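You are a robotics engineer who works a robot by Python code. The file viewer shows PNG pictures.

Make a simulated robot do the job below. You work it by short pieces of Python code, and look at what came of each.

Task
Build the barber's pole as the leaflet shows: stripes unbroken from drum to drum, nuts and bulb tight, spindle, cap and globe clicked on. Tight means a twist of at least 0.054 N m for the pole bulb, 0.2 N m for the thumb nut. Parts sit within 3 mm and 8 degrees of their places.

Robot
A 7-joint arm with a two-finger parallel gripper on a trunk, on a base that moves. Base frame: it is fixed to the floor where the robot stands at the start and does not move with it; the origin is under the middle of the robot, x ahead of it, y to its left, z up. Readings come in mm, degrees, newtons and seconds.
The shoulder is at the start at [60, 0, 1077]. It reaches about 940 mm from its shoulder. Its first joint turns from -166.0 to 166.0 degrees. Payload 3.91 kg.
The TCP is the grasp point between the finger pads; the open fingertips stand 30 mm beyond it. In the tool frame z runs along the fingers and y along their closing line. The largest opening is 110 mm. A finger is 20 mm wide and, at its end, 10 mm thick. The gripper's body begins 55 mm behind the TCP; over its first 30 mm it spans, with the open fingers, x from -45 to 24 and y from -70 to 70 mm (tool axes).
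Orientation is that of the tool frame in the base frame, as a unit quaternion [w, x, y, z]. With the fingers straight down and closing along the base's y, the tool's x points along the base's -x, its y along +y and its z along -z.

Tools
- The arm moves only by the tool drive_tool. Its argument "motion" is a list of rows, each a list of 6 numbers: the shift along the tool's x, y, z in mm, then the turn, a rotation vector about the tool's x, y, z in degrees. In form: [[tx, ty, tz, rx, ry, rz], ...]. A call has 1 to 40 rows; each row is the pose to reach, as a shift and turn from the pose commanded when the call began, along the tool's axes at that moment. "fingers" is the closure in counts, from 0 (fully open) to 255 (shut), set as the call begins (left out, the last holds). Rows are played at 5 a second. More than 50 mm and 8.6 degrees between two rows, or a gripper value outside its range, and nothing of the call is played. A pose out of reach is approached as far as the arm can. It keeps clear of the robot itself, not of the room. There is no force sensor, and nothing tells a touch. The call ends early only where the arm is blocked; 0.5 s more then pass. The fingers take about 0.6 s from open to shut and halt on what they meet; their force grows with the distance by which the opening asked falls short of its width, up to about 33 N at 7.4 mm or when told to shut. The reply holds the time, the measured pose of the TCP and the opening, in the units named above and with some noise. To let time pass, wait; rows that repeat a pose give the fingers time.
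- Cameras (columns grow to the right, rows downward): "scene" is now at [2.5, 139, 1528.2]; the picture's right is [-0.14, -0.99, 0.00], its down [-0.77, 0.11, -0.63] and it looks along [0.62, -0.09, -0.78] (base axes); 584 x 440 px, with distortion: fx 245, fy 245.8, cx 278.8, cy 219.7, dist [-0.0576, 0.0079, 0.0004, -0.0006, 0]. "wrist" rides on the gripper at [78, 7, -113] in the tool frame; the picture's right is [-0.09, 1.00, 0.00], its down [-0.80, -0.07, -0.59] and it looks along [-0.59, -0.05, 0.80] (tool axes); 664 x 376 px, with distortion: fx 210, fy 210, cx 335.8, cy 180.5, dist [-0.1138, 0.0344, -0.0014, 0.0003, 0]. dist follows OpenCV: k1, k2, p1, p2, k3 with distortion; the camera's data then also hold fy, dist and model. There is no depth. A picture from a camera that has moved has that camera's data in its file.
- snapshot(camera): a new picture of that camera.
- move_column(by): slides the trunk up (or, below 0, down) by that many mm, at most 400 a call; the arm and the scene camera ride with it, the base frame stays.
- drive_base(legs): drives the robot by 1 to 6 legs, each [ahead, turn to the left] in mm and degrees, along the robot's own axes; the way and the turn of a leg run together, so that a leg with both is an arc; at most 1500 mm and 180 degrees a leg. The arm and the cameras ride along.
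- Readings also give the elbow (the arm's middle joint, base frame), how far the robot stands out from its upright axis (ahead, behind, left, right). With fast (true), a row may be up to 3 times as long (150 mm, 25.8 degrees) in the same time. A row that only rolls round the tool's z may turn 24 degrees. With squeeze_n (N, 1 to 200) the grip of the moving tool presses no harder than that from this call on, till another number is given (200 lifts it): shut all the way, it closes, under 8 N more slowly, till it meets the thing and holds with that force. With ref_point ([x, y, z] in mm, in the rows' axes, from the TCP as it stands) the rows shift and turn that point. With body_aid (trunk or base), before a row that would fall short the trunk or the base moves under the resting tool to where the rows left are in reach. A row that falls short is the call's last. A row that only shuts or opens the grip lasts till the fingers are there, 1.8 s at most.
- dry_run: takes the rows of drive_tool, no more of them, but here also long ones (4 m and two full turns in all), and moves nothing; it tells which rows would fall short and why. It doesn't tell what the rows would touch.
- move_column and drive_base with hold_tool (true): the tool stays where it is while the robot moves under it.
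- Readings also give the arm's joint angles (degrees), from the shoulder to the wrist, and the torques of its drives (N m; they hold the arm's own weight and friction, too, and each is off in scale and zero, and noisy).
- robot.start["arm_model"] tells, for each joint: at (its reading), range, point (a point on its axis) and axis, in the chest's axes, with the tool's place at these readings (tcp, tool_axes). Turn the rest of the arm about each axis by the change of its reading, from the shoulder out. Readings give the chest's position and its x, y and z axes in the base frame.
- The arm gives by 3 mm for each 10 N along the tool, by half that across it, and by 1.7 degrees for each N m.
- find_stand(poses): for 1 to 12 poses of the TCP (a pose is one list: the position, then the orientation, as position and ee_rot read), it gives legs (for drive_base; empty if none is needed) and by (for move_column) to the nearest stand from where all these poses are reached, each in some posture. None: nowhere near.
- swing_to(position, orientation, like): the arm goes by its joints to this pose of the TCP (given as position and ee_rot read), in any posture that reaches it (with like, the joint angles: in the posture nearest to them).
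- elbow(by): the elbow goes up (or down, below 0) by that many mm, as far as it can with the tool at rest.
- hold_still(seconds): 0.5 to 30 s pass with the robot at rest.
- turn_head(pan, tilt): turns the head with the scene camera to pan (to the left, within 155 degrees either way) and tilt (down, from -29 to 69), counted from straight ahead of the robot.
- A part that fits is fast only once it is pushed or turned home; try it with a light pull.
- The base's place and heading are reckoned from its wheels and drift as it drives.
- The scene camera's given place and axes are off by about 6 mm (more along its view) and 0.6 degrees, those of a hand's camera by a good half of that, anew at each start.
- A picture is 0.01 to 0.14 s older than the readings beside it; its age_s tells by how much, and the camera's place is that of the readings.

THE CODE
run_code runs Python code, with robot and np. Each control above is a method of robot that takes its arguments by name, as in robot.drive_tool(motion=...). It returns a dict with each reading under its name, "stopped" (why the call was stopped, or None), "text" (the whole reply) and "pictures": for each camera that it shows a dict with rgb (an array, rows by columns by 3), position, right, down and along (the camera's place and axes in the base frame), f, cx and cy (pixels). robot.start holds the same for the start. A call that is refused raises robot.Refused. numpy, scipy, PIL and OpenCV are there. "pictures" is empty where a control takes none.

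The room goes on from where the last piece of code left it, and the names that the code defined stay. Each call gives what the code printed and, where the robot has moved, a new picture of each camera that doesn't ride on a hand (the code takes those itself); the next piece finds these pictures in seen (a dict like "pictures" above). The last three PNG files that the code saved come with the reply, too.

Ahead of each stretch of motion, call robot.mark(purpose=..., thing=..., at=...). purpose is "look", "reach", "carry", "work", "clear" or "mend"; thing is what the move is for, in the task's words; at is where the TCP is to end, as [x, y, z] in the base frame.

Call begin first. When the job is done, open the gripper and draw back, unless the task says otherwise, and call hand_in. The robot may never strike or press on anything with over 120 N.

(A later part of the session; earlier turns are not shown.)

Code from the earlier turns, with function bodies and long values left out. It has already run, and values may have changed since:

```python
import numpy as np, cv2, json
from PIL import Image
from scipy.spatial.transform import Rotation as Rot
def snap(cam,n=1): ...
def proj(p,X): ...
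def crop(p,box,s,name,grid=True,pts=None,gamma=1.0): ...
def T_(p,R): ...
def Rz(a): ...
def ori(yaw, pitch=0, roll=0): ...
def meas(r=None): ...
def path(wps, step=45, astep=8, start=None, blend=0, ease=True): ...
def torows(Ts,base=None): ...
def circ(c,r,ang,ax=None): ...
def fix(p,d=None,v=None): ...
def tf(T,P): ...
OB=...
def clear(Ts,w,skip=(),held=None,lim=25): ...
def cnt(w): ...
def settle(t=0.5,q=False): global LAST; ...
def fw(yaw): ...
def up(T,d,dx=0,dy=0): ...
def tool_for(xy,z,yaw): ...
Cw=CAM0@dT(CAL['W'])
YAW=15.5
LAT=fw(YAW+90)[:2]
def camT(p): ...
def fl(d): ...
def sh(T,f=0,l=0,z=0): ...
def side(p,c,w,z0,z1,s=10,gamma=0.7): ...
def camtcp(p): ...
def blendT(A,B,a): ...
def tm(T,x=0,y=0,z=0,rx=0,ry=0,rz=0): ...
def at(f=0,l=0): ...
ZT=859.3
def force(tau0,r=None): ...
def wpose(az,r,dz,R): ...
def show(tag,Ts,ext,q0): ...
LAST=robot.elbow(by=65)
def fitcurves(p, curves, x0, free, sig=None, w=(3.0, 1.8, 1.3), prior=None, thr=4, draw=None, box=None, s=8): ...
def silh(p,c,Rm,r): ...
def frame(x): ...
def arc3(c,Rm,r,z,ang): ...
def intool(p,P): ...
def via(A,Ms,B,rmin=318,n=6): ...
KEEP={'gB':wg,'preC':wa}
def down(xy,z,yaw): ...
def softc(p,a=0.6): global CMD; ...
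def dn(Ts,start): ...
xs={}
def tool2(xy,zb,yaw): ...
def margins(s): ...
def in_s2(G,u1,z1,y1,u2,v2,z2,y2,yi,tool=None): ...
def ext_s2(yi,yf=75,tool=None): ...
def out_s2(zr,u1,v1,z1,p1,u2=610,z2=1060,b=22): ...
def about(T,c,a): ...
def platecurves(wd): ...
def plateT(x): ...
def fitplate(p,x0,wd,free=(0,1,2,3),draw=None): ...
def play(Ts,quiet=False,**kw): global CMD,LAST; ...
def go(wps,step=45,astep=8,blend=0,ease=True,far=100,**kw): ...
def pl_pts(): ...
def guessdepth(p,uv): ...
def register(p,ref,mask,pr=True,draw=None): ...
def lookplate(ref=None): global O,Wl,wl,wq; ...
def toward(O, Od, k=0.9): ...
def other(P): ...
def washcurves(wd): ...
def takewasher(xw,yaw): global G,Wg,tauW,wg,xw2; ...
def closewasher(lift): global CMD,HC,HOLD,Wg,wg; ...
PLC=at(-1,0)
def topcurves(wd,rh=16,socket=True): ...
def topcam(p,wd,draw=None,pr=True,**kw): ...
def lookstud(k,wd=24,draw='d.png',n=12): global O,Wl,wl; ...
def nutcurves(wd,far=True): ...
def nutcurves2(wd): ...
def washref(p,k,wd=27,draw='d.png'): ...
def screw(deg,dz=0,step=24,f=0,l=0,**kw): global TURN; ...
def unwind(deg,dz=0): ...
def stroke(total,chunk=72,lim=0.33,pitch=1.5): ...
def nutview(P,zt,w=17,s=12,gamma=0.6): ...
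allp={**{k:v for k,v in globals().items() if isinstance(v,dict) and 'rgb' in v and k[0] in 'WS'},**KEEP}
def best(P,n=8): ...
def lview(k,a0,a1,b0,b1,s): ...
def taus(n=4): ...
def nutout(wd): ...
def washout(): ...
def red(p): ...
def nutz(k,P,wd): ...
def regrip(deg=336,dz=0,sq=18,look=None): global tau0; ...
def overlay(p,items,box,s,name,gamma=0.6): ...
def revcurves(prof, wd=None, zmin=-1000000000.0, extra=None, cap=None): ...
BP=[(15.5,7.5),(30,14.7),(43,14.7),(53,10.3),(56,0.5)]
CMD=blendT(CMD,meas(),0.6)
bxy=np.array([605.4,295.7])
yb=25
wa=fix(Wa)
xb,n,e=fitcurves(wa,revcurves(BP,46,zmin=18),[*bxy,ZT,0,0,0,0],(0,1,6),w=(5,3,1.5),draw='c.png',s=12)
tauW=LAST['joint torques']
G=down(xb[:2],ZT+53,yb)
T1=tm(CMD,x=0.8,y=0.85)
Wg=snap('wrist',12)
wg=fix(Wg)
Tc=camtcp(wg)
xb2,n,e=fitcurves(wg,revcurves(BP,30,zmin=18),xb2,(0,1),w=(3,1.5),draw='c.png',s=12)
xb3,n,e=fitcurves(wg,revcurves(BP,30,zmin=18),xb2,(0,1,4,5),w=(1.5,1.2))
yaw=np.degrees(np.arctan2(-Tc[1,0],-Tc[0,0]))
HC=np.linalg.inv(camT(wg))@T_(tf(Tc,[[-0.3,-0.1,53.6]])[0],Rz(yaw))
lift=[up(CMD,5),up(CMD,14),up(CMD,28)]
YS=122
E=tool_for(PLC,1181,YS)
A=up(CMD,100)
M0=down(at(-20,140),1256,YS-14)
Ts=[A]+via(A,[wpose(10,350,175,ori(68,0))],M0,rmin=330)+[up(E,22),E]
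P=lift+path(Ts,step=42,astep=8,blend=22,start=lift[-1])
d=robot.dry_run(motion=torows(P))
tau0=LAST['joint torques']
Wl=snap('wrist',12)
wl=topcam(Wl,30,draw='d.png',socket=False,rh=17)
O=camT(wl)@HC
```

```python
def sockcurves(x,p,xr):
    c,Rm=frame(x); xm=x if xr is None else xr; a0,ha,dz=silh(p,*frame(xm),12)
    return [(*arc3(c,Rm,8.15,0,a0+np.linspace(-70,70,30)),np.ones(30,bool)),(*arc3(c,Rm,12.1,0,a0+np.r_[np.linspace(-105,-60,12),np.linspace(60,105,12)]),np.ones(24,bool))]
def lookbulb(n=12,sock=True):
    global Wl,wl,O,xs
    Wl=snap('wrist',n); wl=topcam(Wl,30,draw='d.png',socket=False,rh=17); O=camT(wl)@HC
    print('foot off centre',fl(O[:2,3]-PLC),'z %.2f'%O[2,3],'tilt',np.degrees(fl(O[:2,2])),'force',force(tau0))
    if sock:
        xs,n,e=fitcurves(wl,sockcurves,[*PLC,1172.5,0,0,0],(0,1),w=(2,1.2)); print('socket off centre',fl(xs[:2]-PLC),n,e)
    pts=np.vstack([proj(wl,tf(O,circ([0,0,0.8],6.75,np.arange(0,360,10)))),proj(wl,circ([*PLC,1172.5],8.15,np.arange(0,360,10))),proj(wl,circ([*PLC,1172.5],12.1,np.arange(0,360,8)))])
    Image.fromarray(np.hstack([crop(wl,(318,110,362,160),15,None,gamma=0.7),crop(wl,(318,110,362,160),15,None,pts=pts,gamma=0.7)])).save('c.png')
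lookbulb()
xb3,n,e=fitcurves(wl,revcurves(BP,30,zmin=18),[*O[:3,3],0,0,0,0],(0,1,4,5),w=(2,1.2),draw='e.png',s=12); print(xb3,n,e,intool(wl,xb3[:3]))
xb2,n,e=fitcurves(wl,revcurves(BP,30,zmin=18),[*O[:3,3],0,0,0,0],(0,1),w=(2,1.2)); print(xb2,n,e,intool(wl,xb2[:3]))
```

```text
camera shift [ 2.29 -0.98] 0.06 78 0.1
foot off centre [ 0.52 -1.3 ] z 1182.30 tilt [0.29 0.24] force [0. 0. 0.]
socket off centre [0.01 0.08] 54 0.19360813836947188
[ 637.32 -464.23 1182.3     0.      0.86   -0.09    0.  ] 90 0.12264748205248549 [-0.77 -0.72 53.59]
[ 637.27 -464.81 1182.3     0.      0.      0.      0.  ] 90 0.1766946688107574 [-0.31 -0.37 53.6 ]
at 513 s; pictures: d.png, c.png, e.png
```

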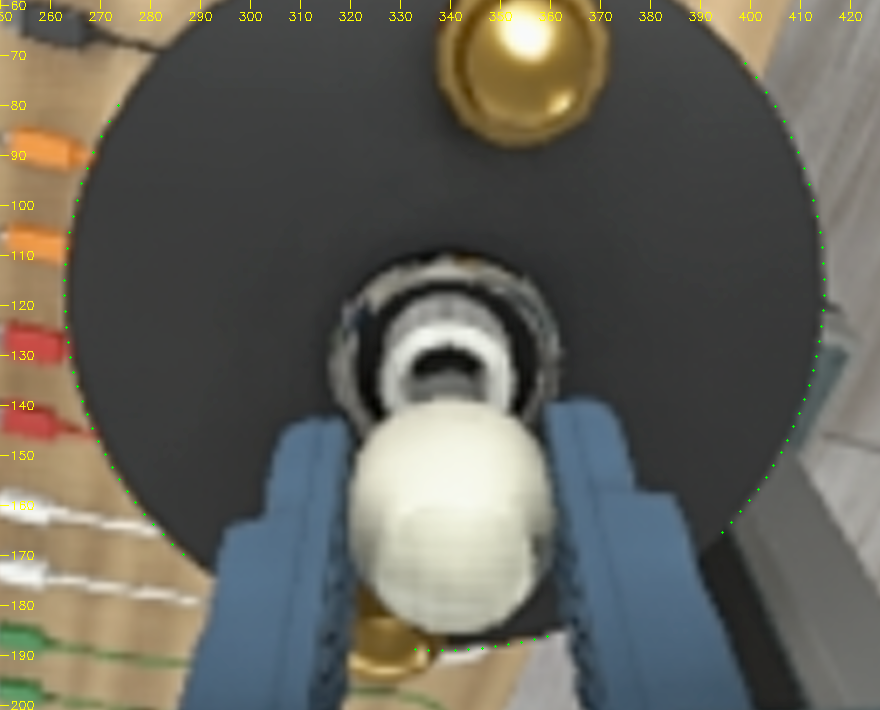

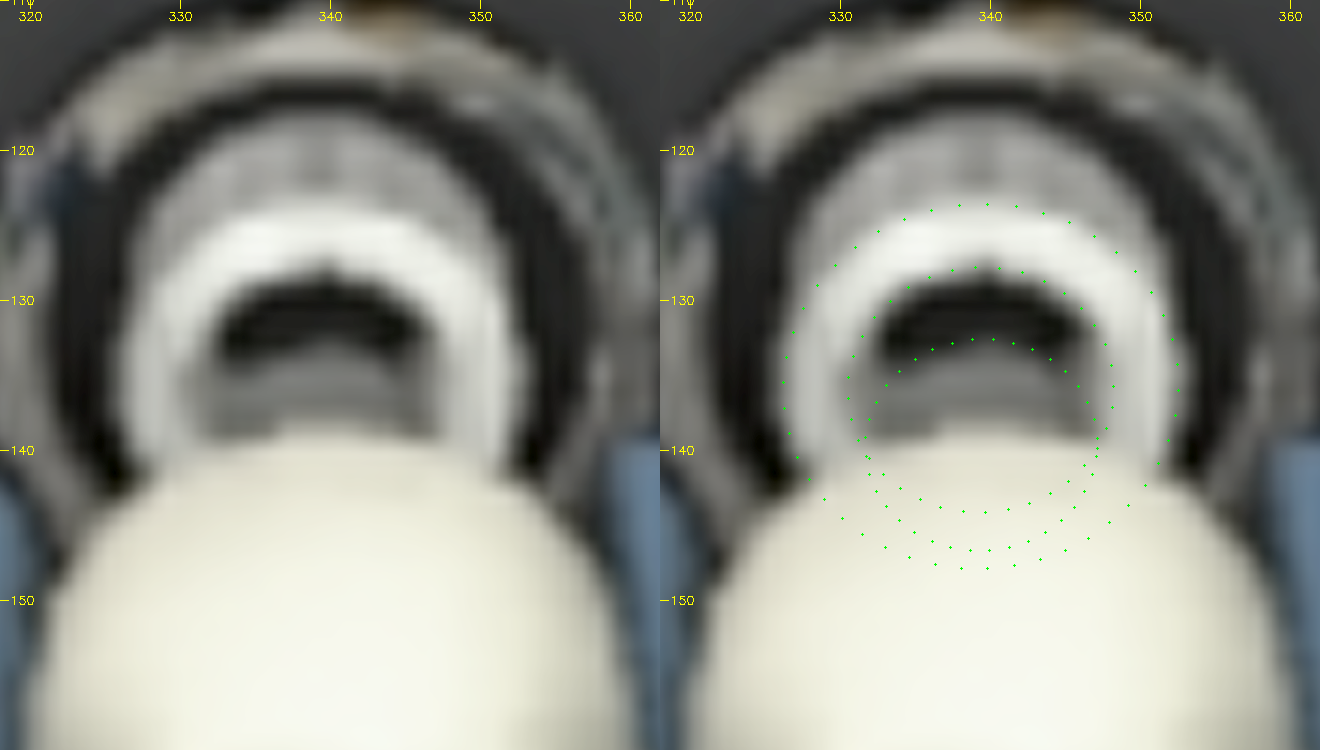

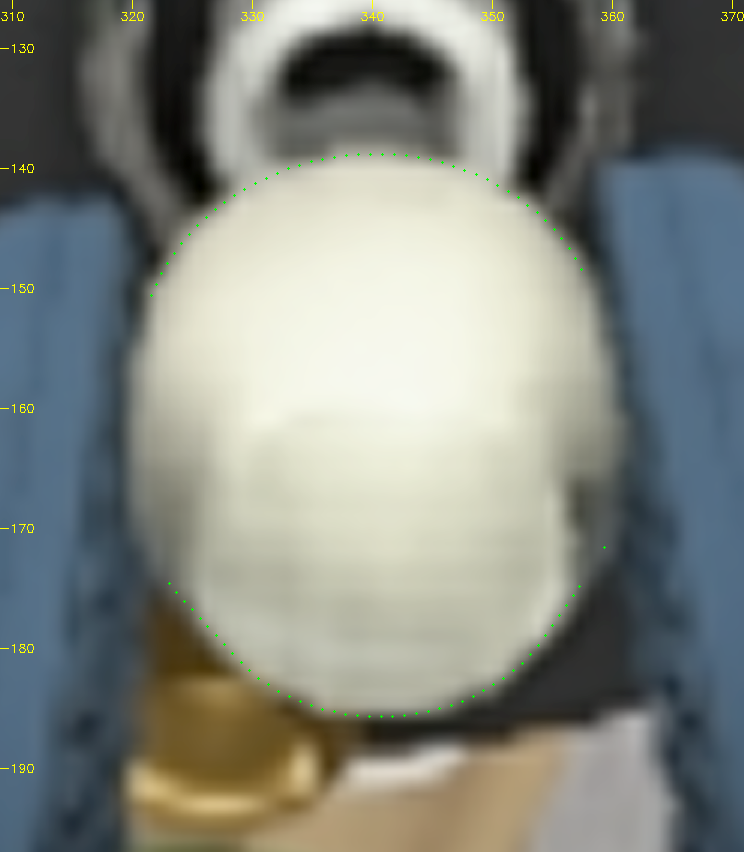

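```python
T2=sh(CMD,-0.5,0.8,-8.3)
play([blendT(CMD,T2,0.6),T2],quiet=True); settle(); lookbulb(); tau0=LAST['joint torques']
```

```text
t 514.6 pos [ 636.4 -464.6 1227.5] err [ 0.65 -1.19  1.2 ] aerr [-0.18  0.25  0.1 ] grip 29.1 stopped None
  q [61.8, 20.9, 7.7, 86.2, -3.4, 73.1, -164.2] tau [-0.31, -17.94, 1.35, -8.61, -0.05, -0.09, 0.12] chest [211.0, -113.7, 1157.1] elbow [379.2, -228.4, 1497.7]
camera shift [ 2.22 -1.3 ] 1.58 76 0.12
foot off centre [ 1.5  -1.65] z 1174.11 tilt [0.22 0.23] force [-0.08 -0.1  -0.08]
socket off centre [ 0.3  -0.37] 52 0.11418280166516209
at 515 s; pictures: scene, d.png, c.png
```

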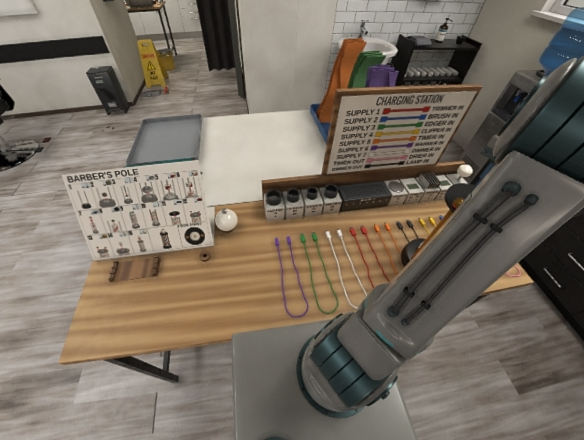

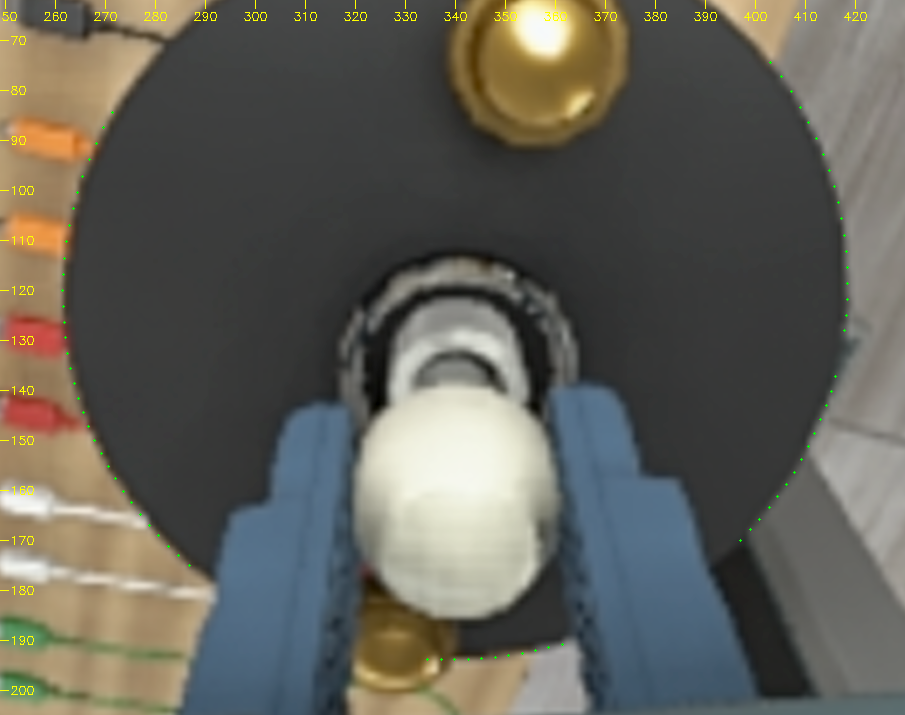

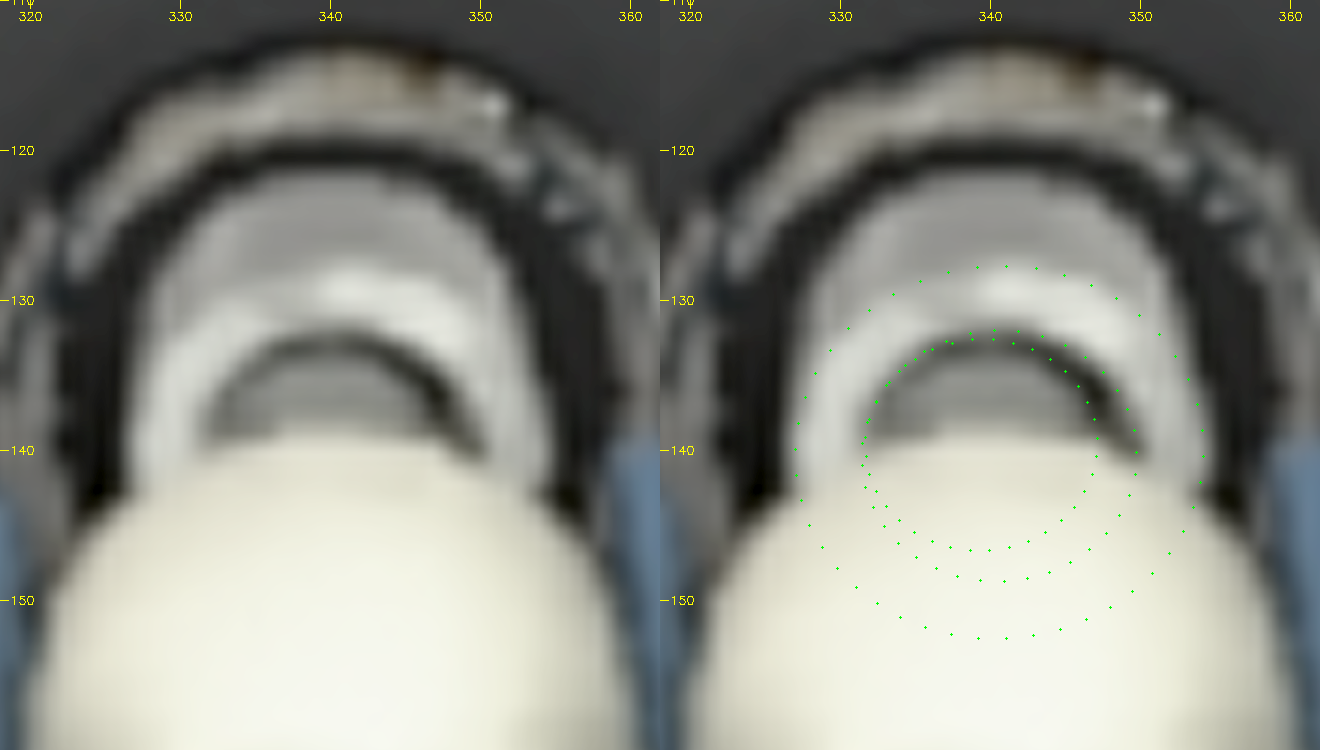

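```python
T1=sh(CMD,-1.1,1.0,-0.8); T2=sh(CMD,-1.1,1.0,-4.6)
play([T1,T2],quiet=True); settle(); lookbulb(sock=False)
```

```text
t 516.0 pos [ 634.5 -465.  1222.6] err [ 0.08 -2.26  0.9 ] aerr [-0.18  0.25  0.2 ] grip 29.1 stopped None
  q [61.9, 21.0, 7.6, 86.9, -3.4, 72.4, -164.3] tau [-0.78, -18.36, 1.66, -9.9, 0.1, -0.58, 0.11] chest [210.8, -113.7, 1157.0] elbow [382.2, -227.9, 1497.6]
camera shift [ 1.78 -0.16] 0.9 77 0.12
foot off centre [ 0.09 -1.24] z 1169.38 tilt [0.3  0.21] force [ 1.99 -1.86  1.31]
at 516 s; pictures: scene, d.png, c.png
```

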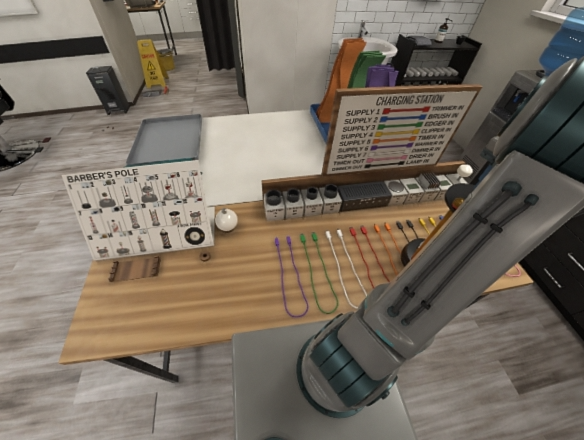

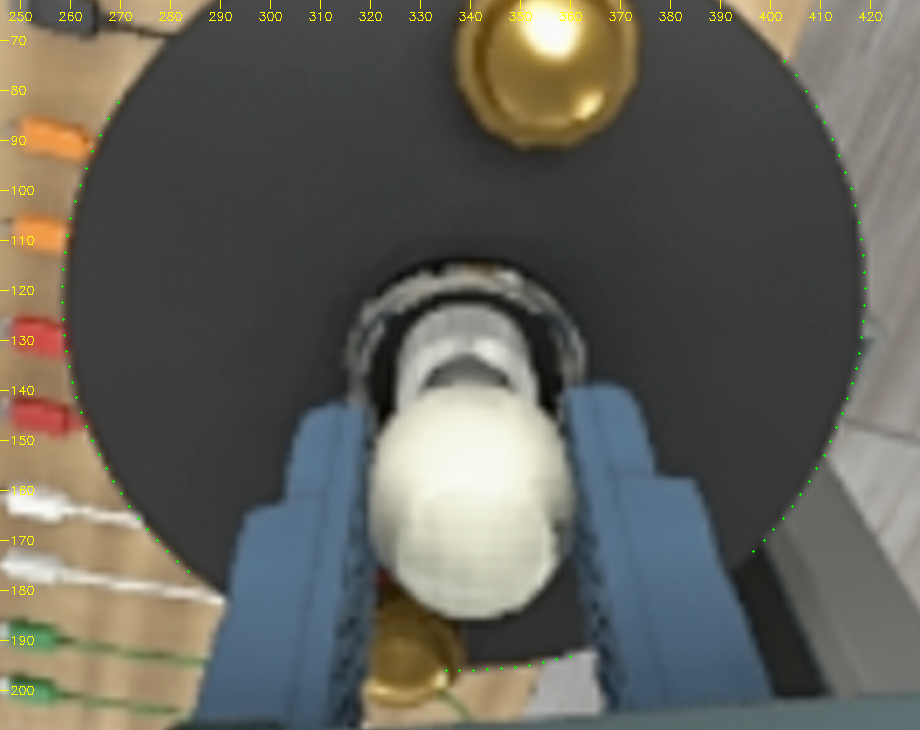

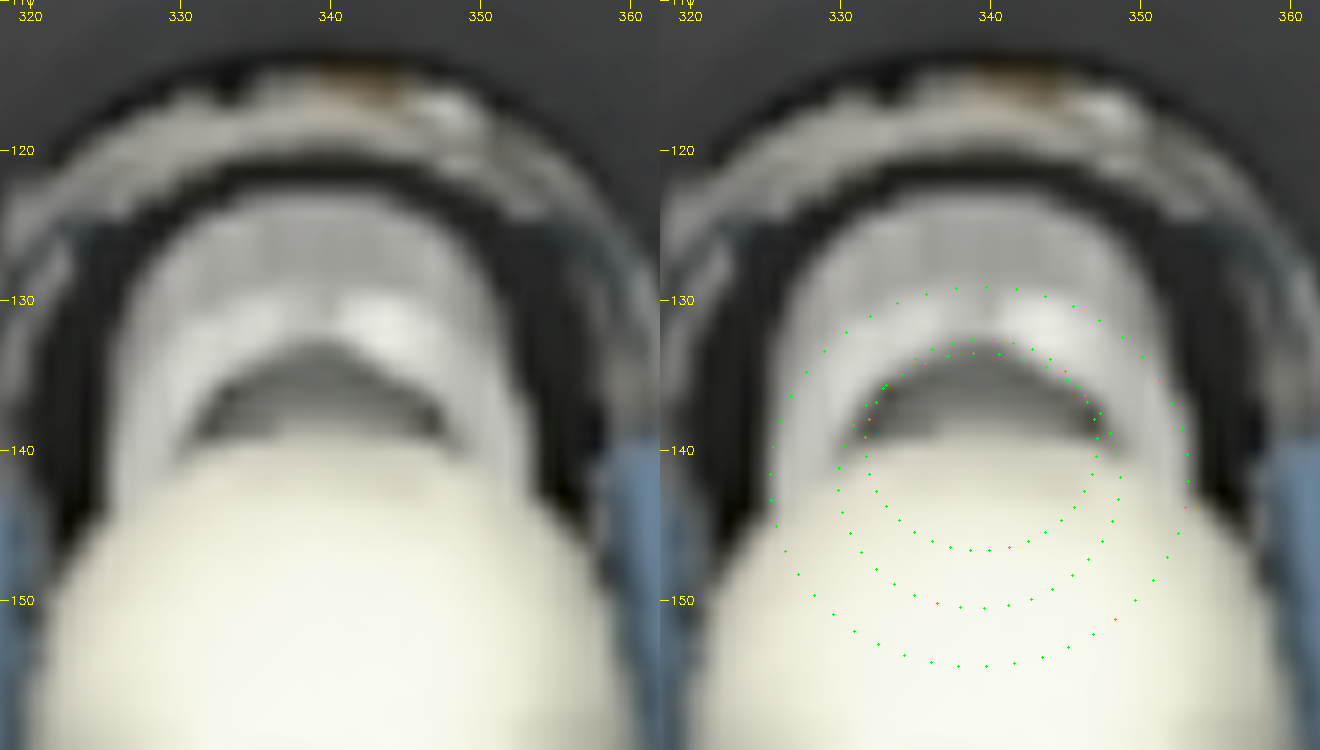

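```python
for i in range(4):
    T2=sh(CMD,-0.3*(i==0),0.5*(i==0),-2.2)
    r=play([T2],quiet=True); F=force(tau0); print(r['position'],F)
    if F[2]<-2: break
settle(); lookbulb(sock=False); KEEP['b_0']=Wl; zb0=O[2,3]
```

```text
[634.5, -464.9, 1222.6] [ 3.04 -2.03 -3.05]
t 516.8 pos [ 634.6 -464.9 1222.6] err [ 0.6  -2.56  3.1 ] aerr [-0.14  0.09  0.1 ] grip 29.1 stopped None
  q [61.9, 21.0, 7.6, 86.9, -3.4, 72.4, -164.3] tau [-0.96, -16.7, 2.05, -8.64, 0.25, -0.68, 0.11] chest [210.5, -113.6, 1157.1] elbow [382.2, -227.9, 1497.6]
camera shift [ 1.81 -0.09] 0.99 77 0.11
foot off centre [ 0.07 -1.2 ] z 1169.40 tilt [0.3  0.26] force [ 2.66 -1.69 -2.08]
at 517 s; pictures: scene, d.png, c.png
```

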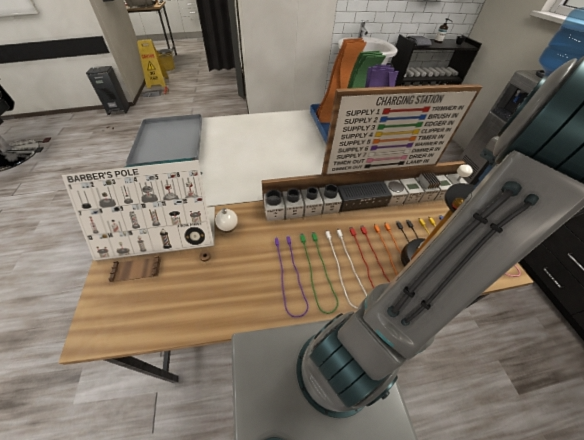

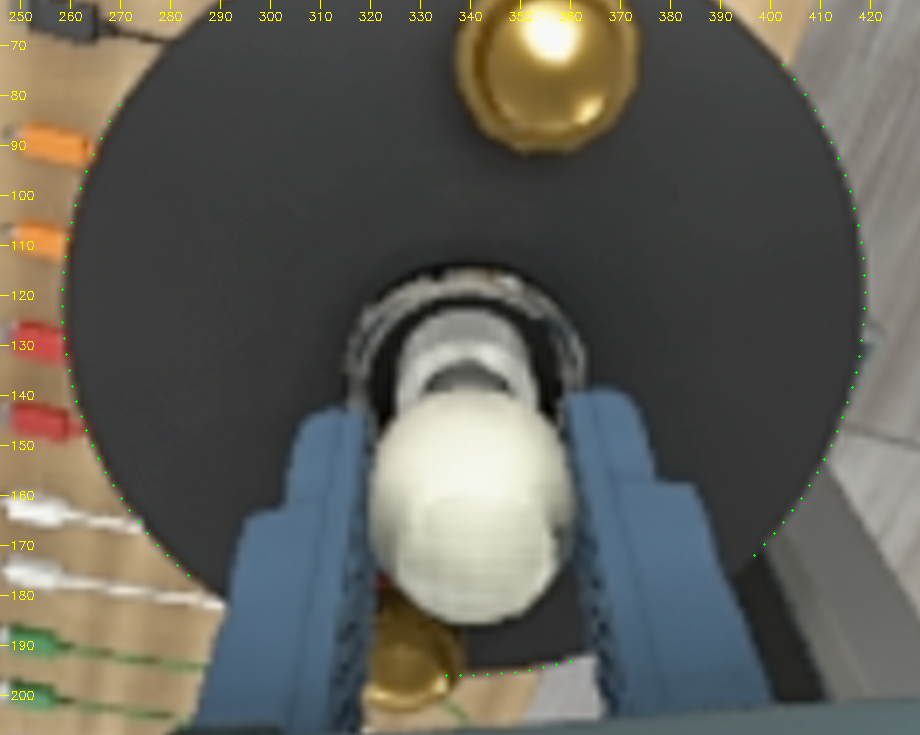

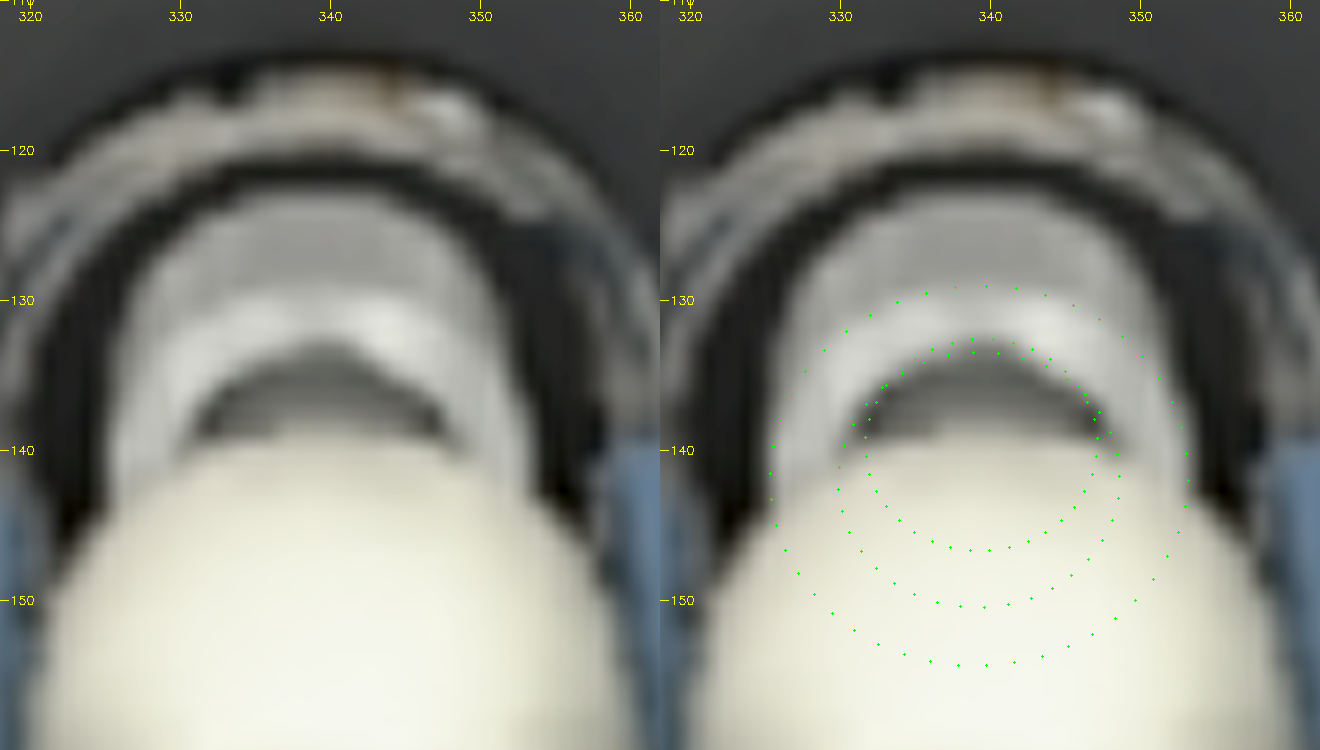

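```python
robot.mark(purpose='work',thing='pole bulb',at=[float(PLC[0]),float(PLC[1]),1214.0])
TURN=0; T7=[]
r=screw(174,1.3,step=22); print(force(tau0)); T7.append((TURN,r['joint torques'][6]))
if r['joint torques'][6]<0.25 and abs(force(tau0)[2])<7:
    r=screw(174,1.3,step=22); print(force(tau0)); T7.append((TURN,r['joint torques'][6]))
lookbulb(sock=False); KEEP['b_s1']=Wl; print('sunk',zb0-O[2,3])
xb2,n,e=fitcurves(wl,revcurves(BP,30,zmin=18),[*O[:3,3],0,0,0,0],(0,1),w=(2,1.2)); print(n,e,intool(wl,xb2[:3]))
```

```text
turn 174 tau [-2.13, -14.68, 1.33, -7.96, 0.86, -0.2, 0.14] q7 0.7 grip 29.1 z 1220.6
[ 3.11 -0.57 -5.23]
turn 348 tau [-1.2, -14.62, -2.43, -7.1, 0.36, -0.28, 0.15] q7 160.3 grip 29.1 z 1218.6
[-1.1  -2.   -4.71]
camera shift [2.28 0.38] 0.4 71 0.11
foot off centre [ 0.35 -1.01] z 1166.31 tilt [-0.03  0.04] force [-1.1  -2.   -4.71]
sunk 3.0850695107417323
89 0.19923809858030717 [-0.36 -0.13 53.6 ]
at 521 s; pictures: scene, d.png, c.png
```

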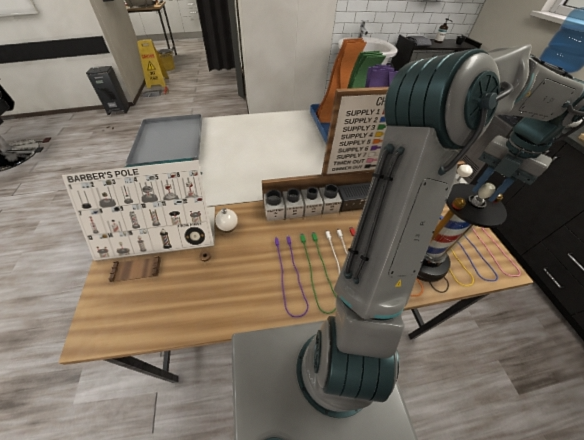

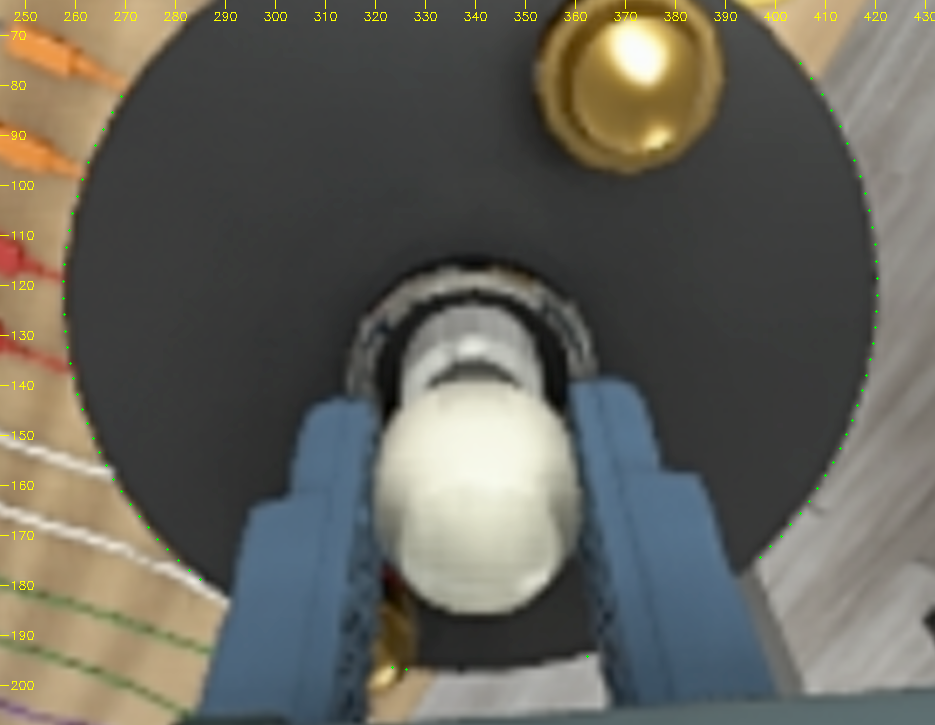

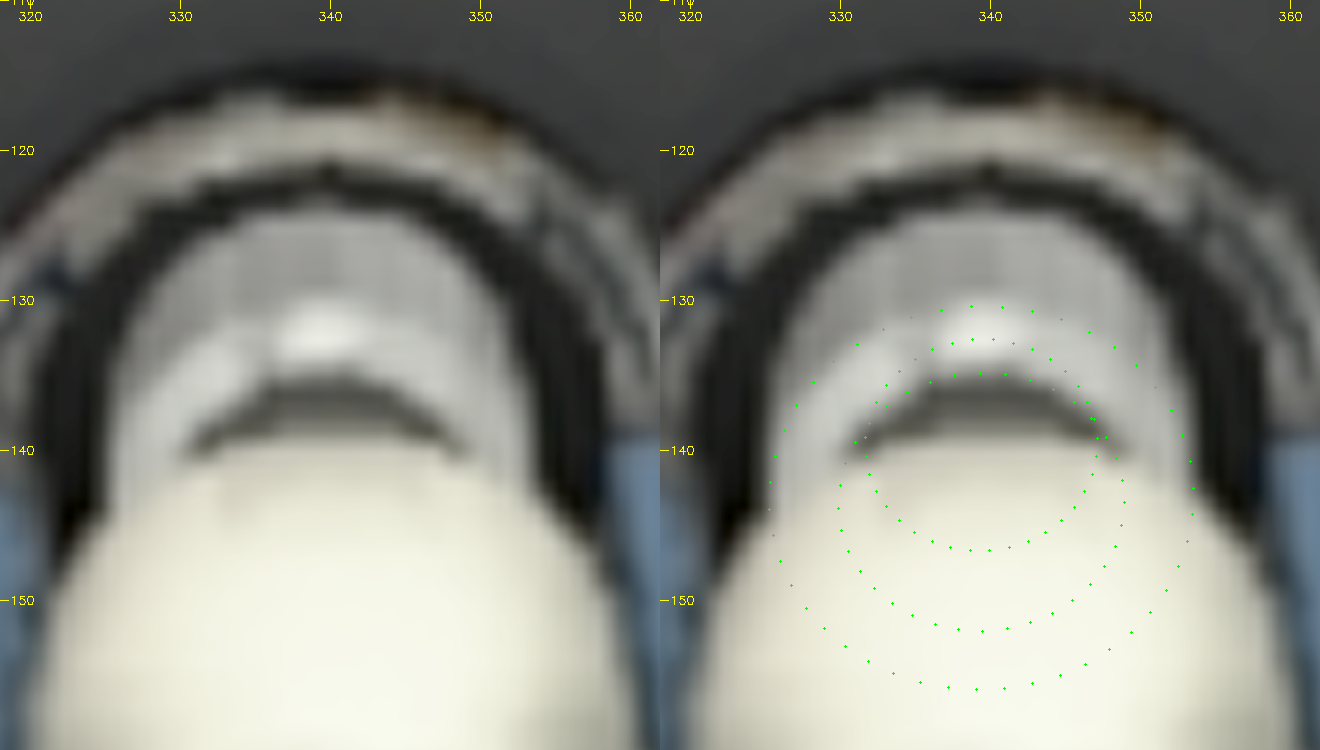

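```python
def regripb(deg,dz=0,sq=9):
    global tau0
    play([up(CMD,dz)]*2,fingers=cnt(40),quiet=True); assert LAST['grip_width']>36
    r=unwind(deg); tau0=r['joint torques']; print('q7',r['joint angles'][6],'pos',r['position'],'tau7',tau0[6])
    P_=snap('wrist',8); p=topcam(P_,40,socket=False,rh=17,pr=False); Tc=camtcp(p)
    xx,n,e=fitcurves(p,revcurves(BP,40,zmin=18),[*PLC,zfoot,0,0,0,0],(0,1),w=(3,1.5)); it=intool(p,xx[:3]); print('bulb in tool',it,'tcp z %.2f'%Tc[2,3],'bulb off centre',fl(xx[:2]-PLC))
    assert np.hypot(*it[:2])<3.5
    d=np.where(np.abs(it[:2])>0.8,0.7*it[:2],0)
    play([tm(CMD,x=d[0],y=d[1])]*3,fingers=255,squeeze_n=sq,quiet=True); print('closed',LAST['grip_width'],force(tau0),LAST['position'])
zfoot=O[2,3]
regripb(348,1.3)
def strokeb(total,chunk=87,lim=0.215):
    done=0
    while done<total-1e-6:
        d=min(chunk,total-done); r=screw(d,3.0*d/360,step=22); done+=d; F=force(tau0); print('   F',F); T7.append((TURN,r['joint torques'][6]))
        if r['joint torques'][6]>lim or F[2]<-7: return True
    return False
print(strokeb(348))
lookbulb(sock=False); KEEP['b_s2']=Wl
def bulbz(P_,wd=30):
    p=topcam(P_,wd,socket=False,rh=17,pr=False); Tc=camtcp(p)
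    xx,n,e=fitcurves(p,revcurves(BP,wd,zmin=18),[*(PLC+BOFF),Tc[2,3]-53.6,0,0,0,0],(2,),w=(3,1.5)); print('foot z %.2f'%xx[2],'tcp z %.2f'%Tc[2,3],n,round(e,2)); return xx[2]
BOFF=0.2*fw(YAW)[:2]-1.1*LAT
for k in ('b_0','b_s1','b_s2'): bulbz(KEEP[k])
```

```text
q7 -164.6 pos [634.2, -465.4, 1218.3] tau7 0.12
bulb in tool [ 0.13  0.1  53.29] tcp z 1219.60 bulb off centre [ 0.29 -1.01]
closed 29.4 [ 0.27 -0.02 -0.44] [633.8, -465.2, 1218.0]
turn 435 tau [-1.64, -17.59, 1.17, -9.19, 0.34, -0.5, 0.13] q7 -81.4 grip 29.4 z 1218.0
   F [ 2.29 -0.79  0.64]
turn 522 tau [-1.43, -16.75, -0.12, -8.03, 0.19, 0.45, 0.13] q7 0.4 grip 29.4 z 1216.8
   F [-0.68  1.97 -0.68]
turn 609 tau [-1.73, -16.76, -0.91, -8.52, 0.61, -0.49, 0.18] q7 81.6 grip 29.4 z 1215.8
   F [ 1.16 -1.37 -0.46]
turn 696 tau [-1.23, -16.21, -3.01, -8.79, 0.45, -0.41, 0.14] q7 160.1 grip 29.4 z 1215.4
   F [-0.54 -2.21  0.59]
False
camera shift [ 2.68 -1.65] 1.62 73 0.11
foot off centre [ 0.14 -0.62] z 1162.78 tilt [ 0.04 -0.2 ] force [-0.54 -2.21  0.59]
foot z 1169.22 tcp z 1223.00 87 0.2
foot z 1166.33 tcp z 1219.91 87 0.22
foot z 1163.49 tcp z 1216.38 86 0.24
at 532 s; pictures: scene, d.png, c.png
```

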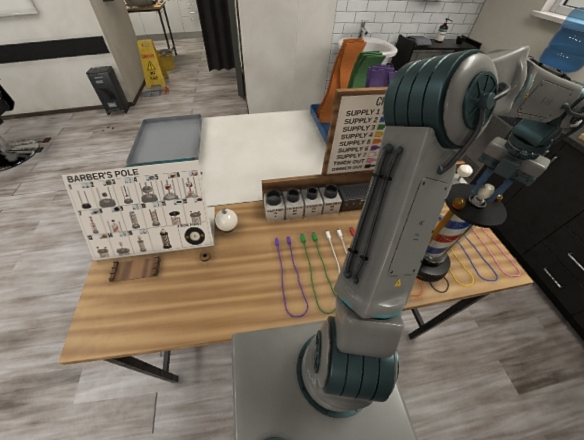

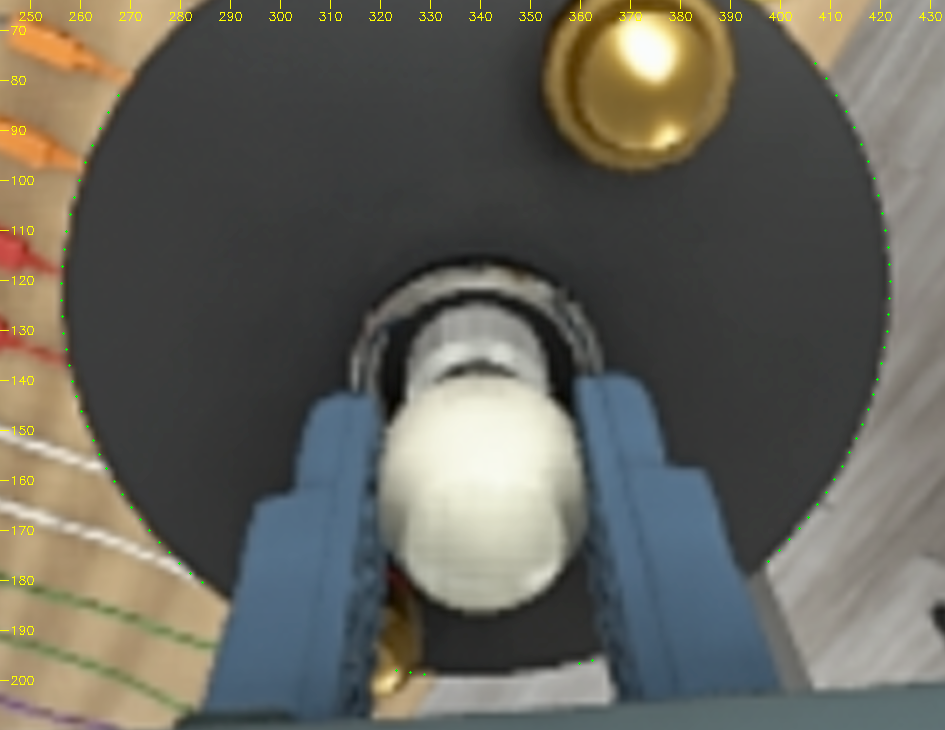

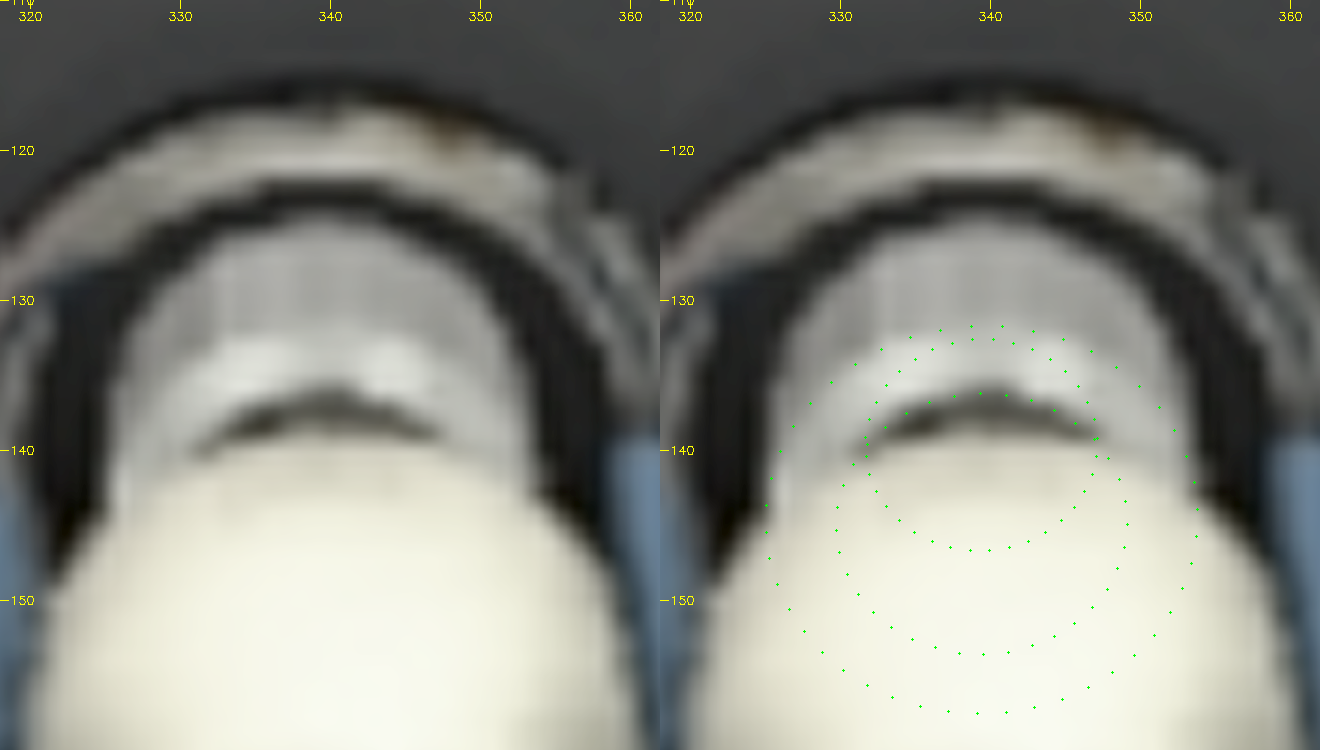

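```python
zfoot=1163.4
regripb(348,0)
print(strokeb(354,chunk=59))
print(LAST['joint angles'])
lookbulb(sock=False); KEEP['b_s3']=Wl; bulbz(Wl)
```

```text
q7 -164.4 pos [634.3, -465.2, 1214.6] tau7 0.11
bulb in tool [-1.23  0.31 52.75] tcp z 1216.15 bulb off centre [ 0.21 -1.  ]
closed 29.4 [ 2.31 -0.72  2.25] [634.8, -464.9, 1215.0]
turn 755 tau [-1.92, -19.15, 1.92, -9.09, 0.59, -0.23, 0.11] q7 -107.9 grip 29.4 z 1214.6
   F [1.96 1.42 3.14]
turn 814 tau [-2.12, -17.27, 1.68, -8.82, 0.79, 0.07, 0.15] q7 -52.3 grip 29.4 z 1214.3
   F [2.14 1.58 0.46]
turn 873 tau [-2.32, -18.36, 0.63, -8.93, 0.56, 0.72, 0.14] q7 3.2 grip 29.4 z 1213.8
   F [0.16 3.76 2.82]
turn 932 tau [-2.8, -17.95, 0.38, -9.21, 0.97, 0.36, 0.17] q7 58.5 grip 29.4 z 1213.8
   F [1.75 2.47 2.54]
turn 991 tau [-2.59, -18.25, -1.51, -10.38, 0.73, -0.05, 0.17] q7 112.5 grip 29.4 z 1213.4
   F [ 1.34 -0.05  4.68]
turn 1050 tau [-2.72, -16.91, -2.87, -9.59, 0.85, 0.21, 0.17] q7 165.1 grip 29.4 z 1212.6
   F [0.54 0.55 3.75]
False
[15.6, 31.9, -60.0, 88.3, 27.8, 76.0, 165.1]
camera shift [ 3.28 -0.57] 1.19 68 0.13
foot off centre [ 0.2  -0.81] z 1159.77 tilt [0.11 0.19] force [0.54 0.55 3.75]
foot z 1161.06 tcp z 1213.37 92 0.29
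at 544 s; pictures: scene, d.png, c.png
```

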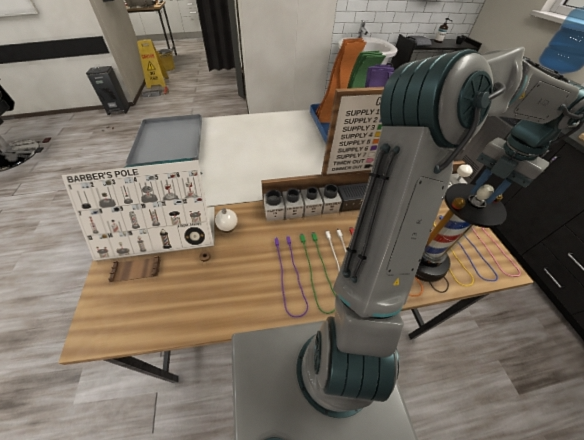

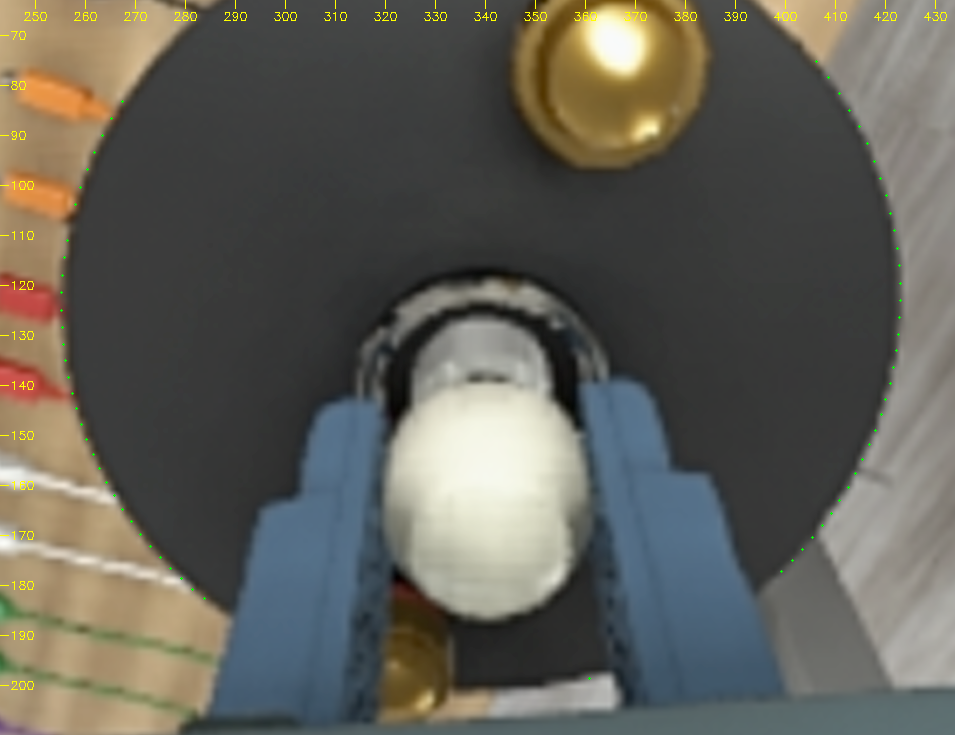

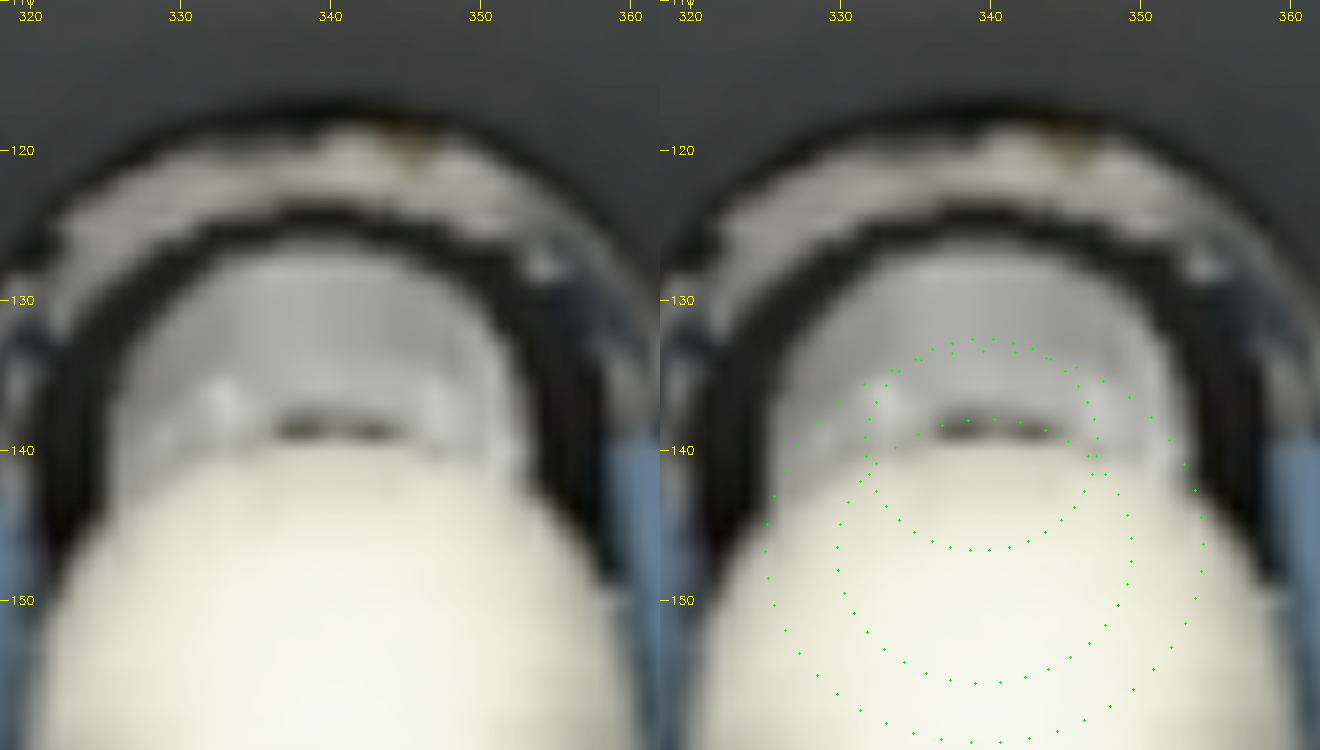

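```python
zfoot=1160.7
regripb(216,0,sq=10)
hi=0
for i in range(7):
    r=screw(24,0.2 if hi==0 else 0,step=8); T7.append((TURN,r['joint torques'][6])); print('   F',force(tau0),'aerr z',np.degrees(Rot.from_matrix(meas(r)[:3,:3]@CMD[:3,:3].T).as_rotvec())[2].round(2))
    hi+=r['joint torques'][6]>0.2
    if hi>=2: break
Wl=snap('wrist',12); KEEP['b_s4']=Wl; crop(Wl,(250,60,440,220),5,'c.png',gamma=0.7)
```

```text
q7 -33.5 pos [634.9, -463.2, 1214.2] tau7 0.1
bulb in tool [-0.09 -1.29 53.79] tcp z 1214.48 bulb off centre [-0.64  0.62]
closed 29.2 [-0.27  0.62  0.39] [634.9, -463.7, 1212.7]
turn 1074 tau [-0.69, -16.94, -0.75, -8.52, 0.0, -0.18, 0.23] q7 -11.1 grip 29.2 z 1212.5
   F [0.16 0.05 0.15] aerr z 0.12
turn 1098 tau [-1.0, -17.5, -0.6, -7.86, 0.25, 0.06, 0.27] q7 11.3 grip 29.6 z 1212.4
   F [-0.06  1.9   0.68] aerr z 0.3
at 550 s; pictures: scene, c.png
```

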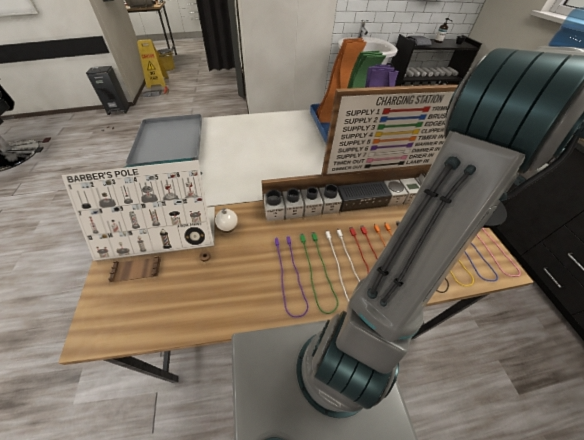

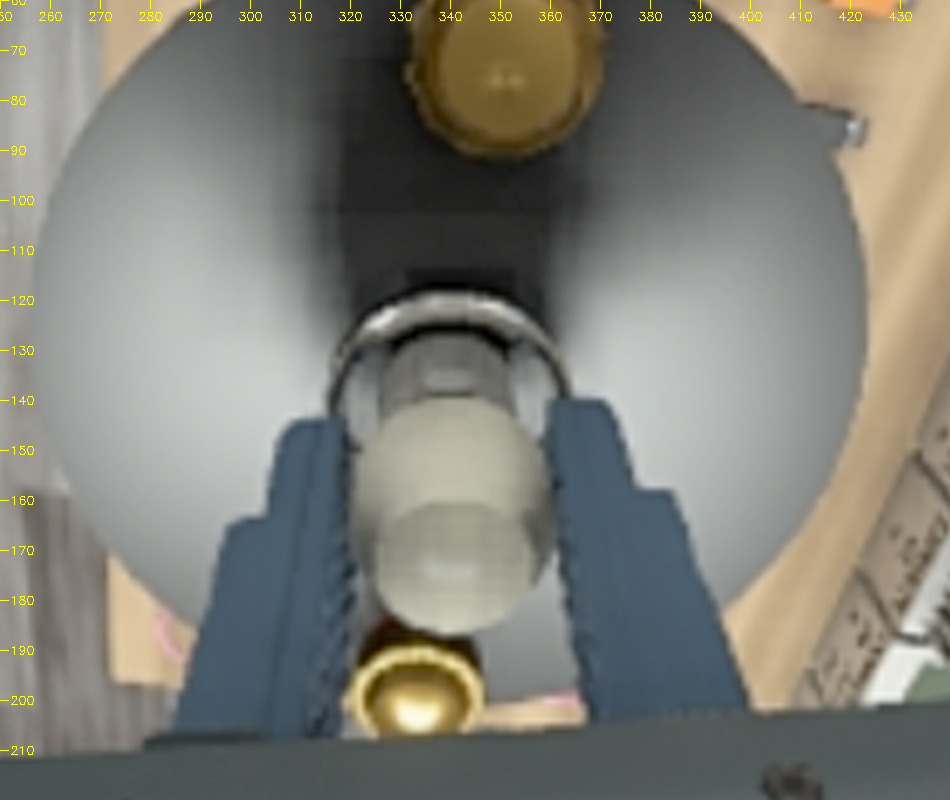

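```python
OB['bulb']=(*PLC,15,1160,1217)
allp.update(KEEP)
gxy=np.array([742.,240.])
for t in best(np.array([*gxy,ZT+45]),16): print(t)
ims=[side(fix(KEEP[k]),gxy,52,ZT-10,ZT+112,s=4.5) for k in ('gdE','preE','preD')]
Image.fromarray(np.hstack(ims)).save('c.png')
ims=[side(fix(allp[k]),gxy,52,ZT-15,ZT+112,s=4.5) for k in ('pren2','gplate','preplate')]
Image.fromarray(np.hstack(ims)).save('d.png')
```

```text
(244, 'gbopen', array([245., 255.]), 30)
(245, 'gb', array([246., 255.]), 30)
(260, 'W20', array([447., 171.]), 8)
(261, 'W19', array([445., 171.]), 8)
(261, 'gn2', array([151., 258.]), 23)
(264, 'gn2open', array([155., 257.]), 23)
(270, 'prebulb', array([254., 223.]), 38)
(275, 'pren2', array([174., 230.]), 30)
(298, 'gglass', array([419.,  79.]), 67)
(314, 'W18', array([427., 158.]), 12)
(361, 'preglass', array([405.,  71.]), 71)
(380, 'W2', array([131., 152.]), 28)
(393, 'W1', array([78., 20.]), 35)
(406, 'gcap', array([182., 318.]), 15)
(417, 'precap', array([196., 291.]), 20)
(424, 'gdE', array([112., 202.]), 0)
at 550 s; pictures: c.png, d.png
```

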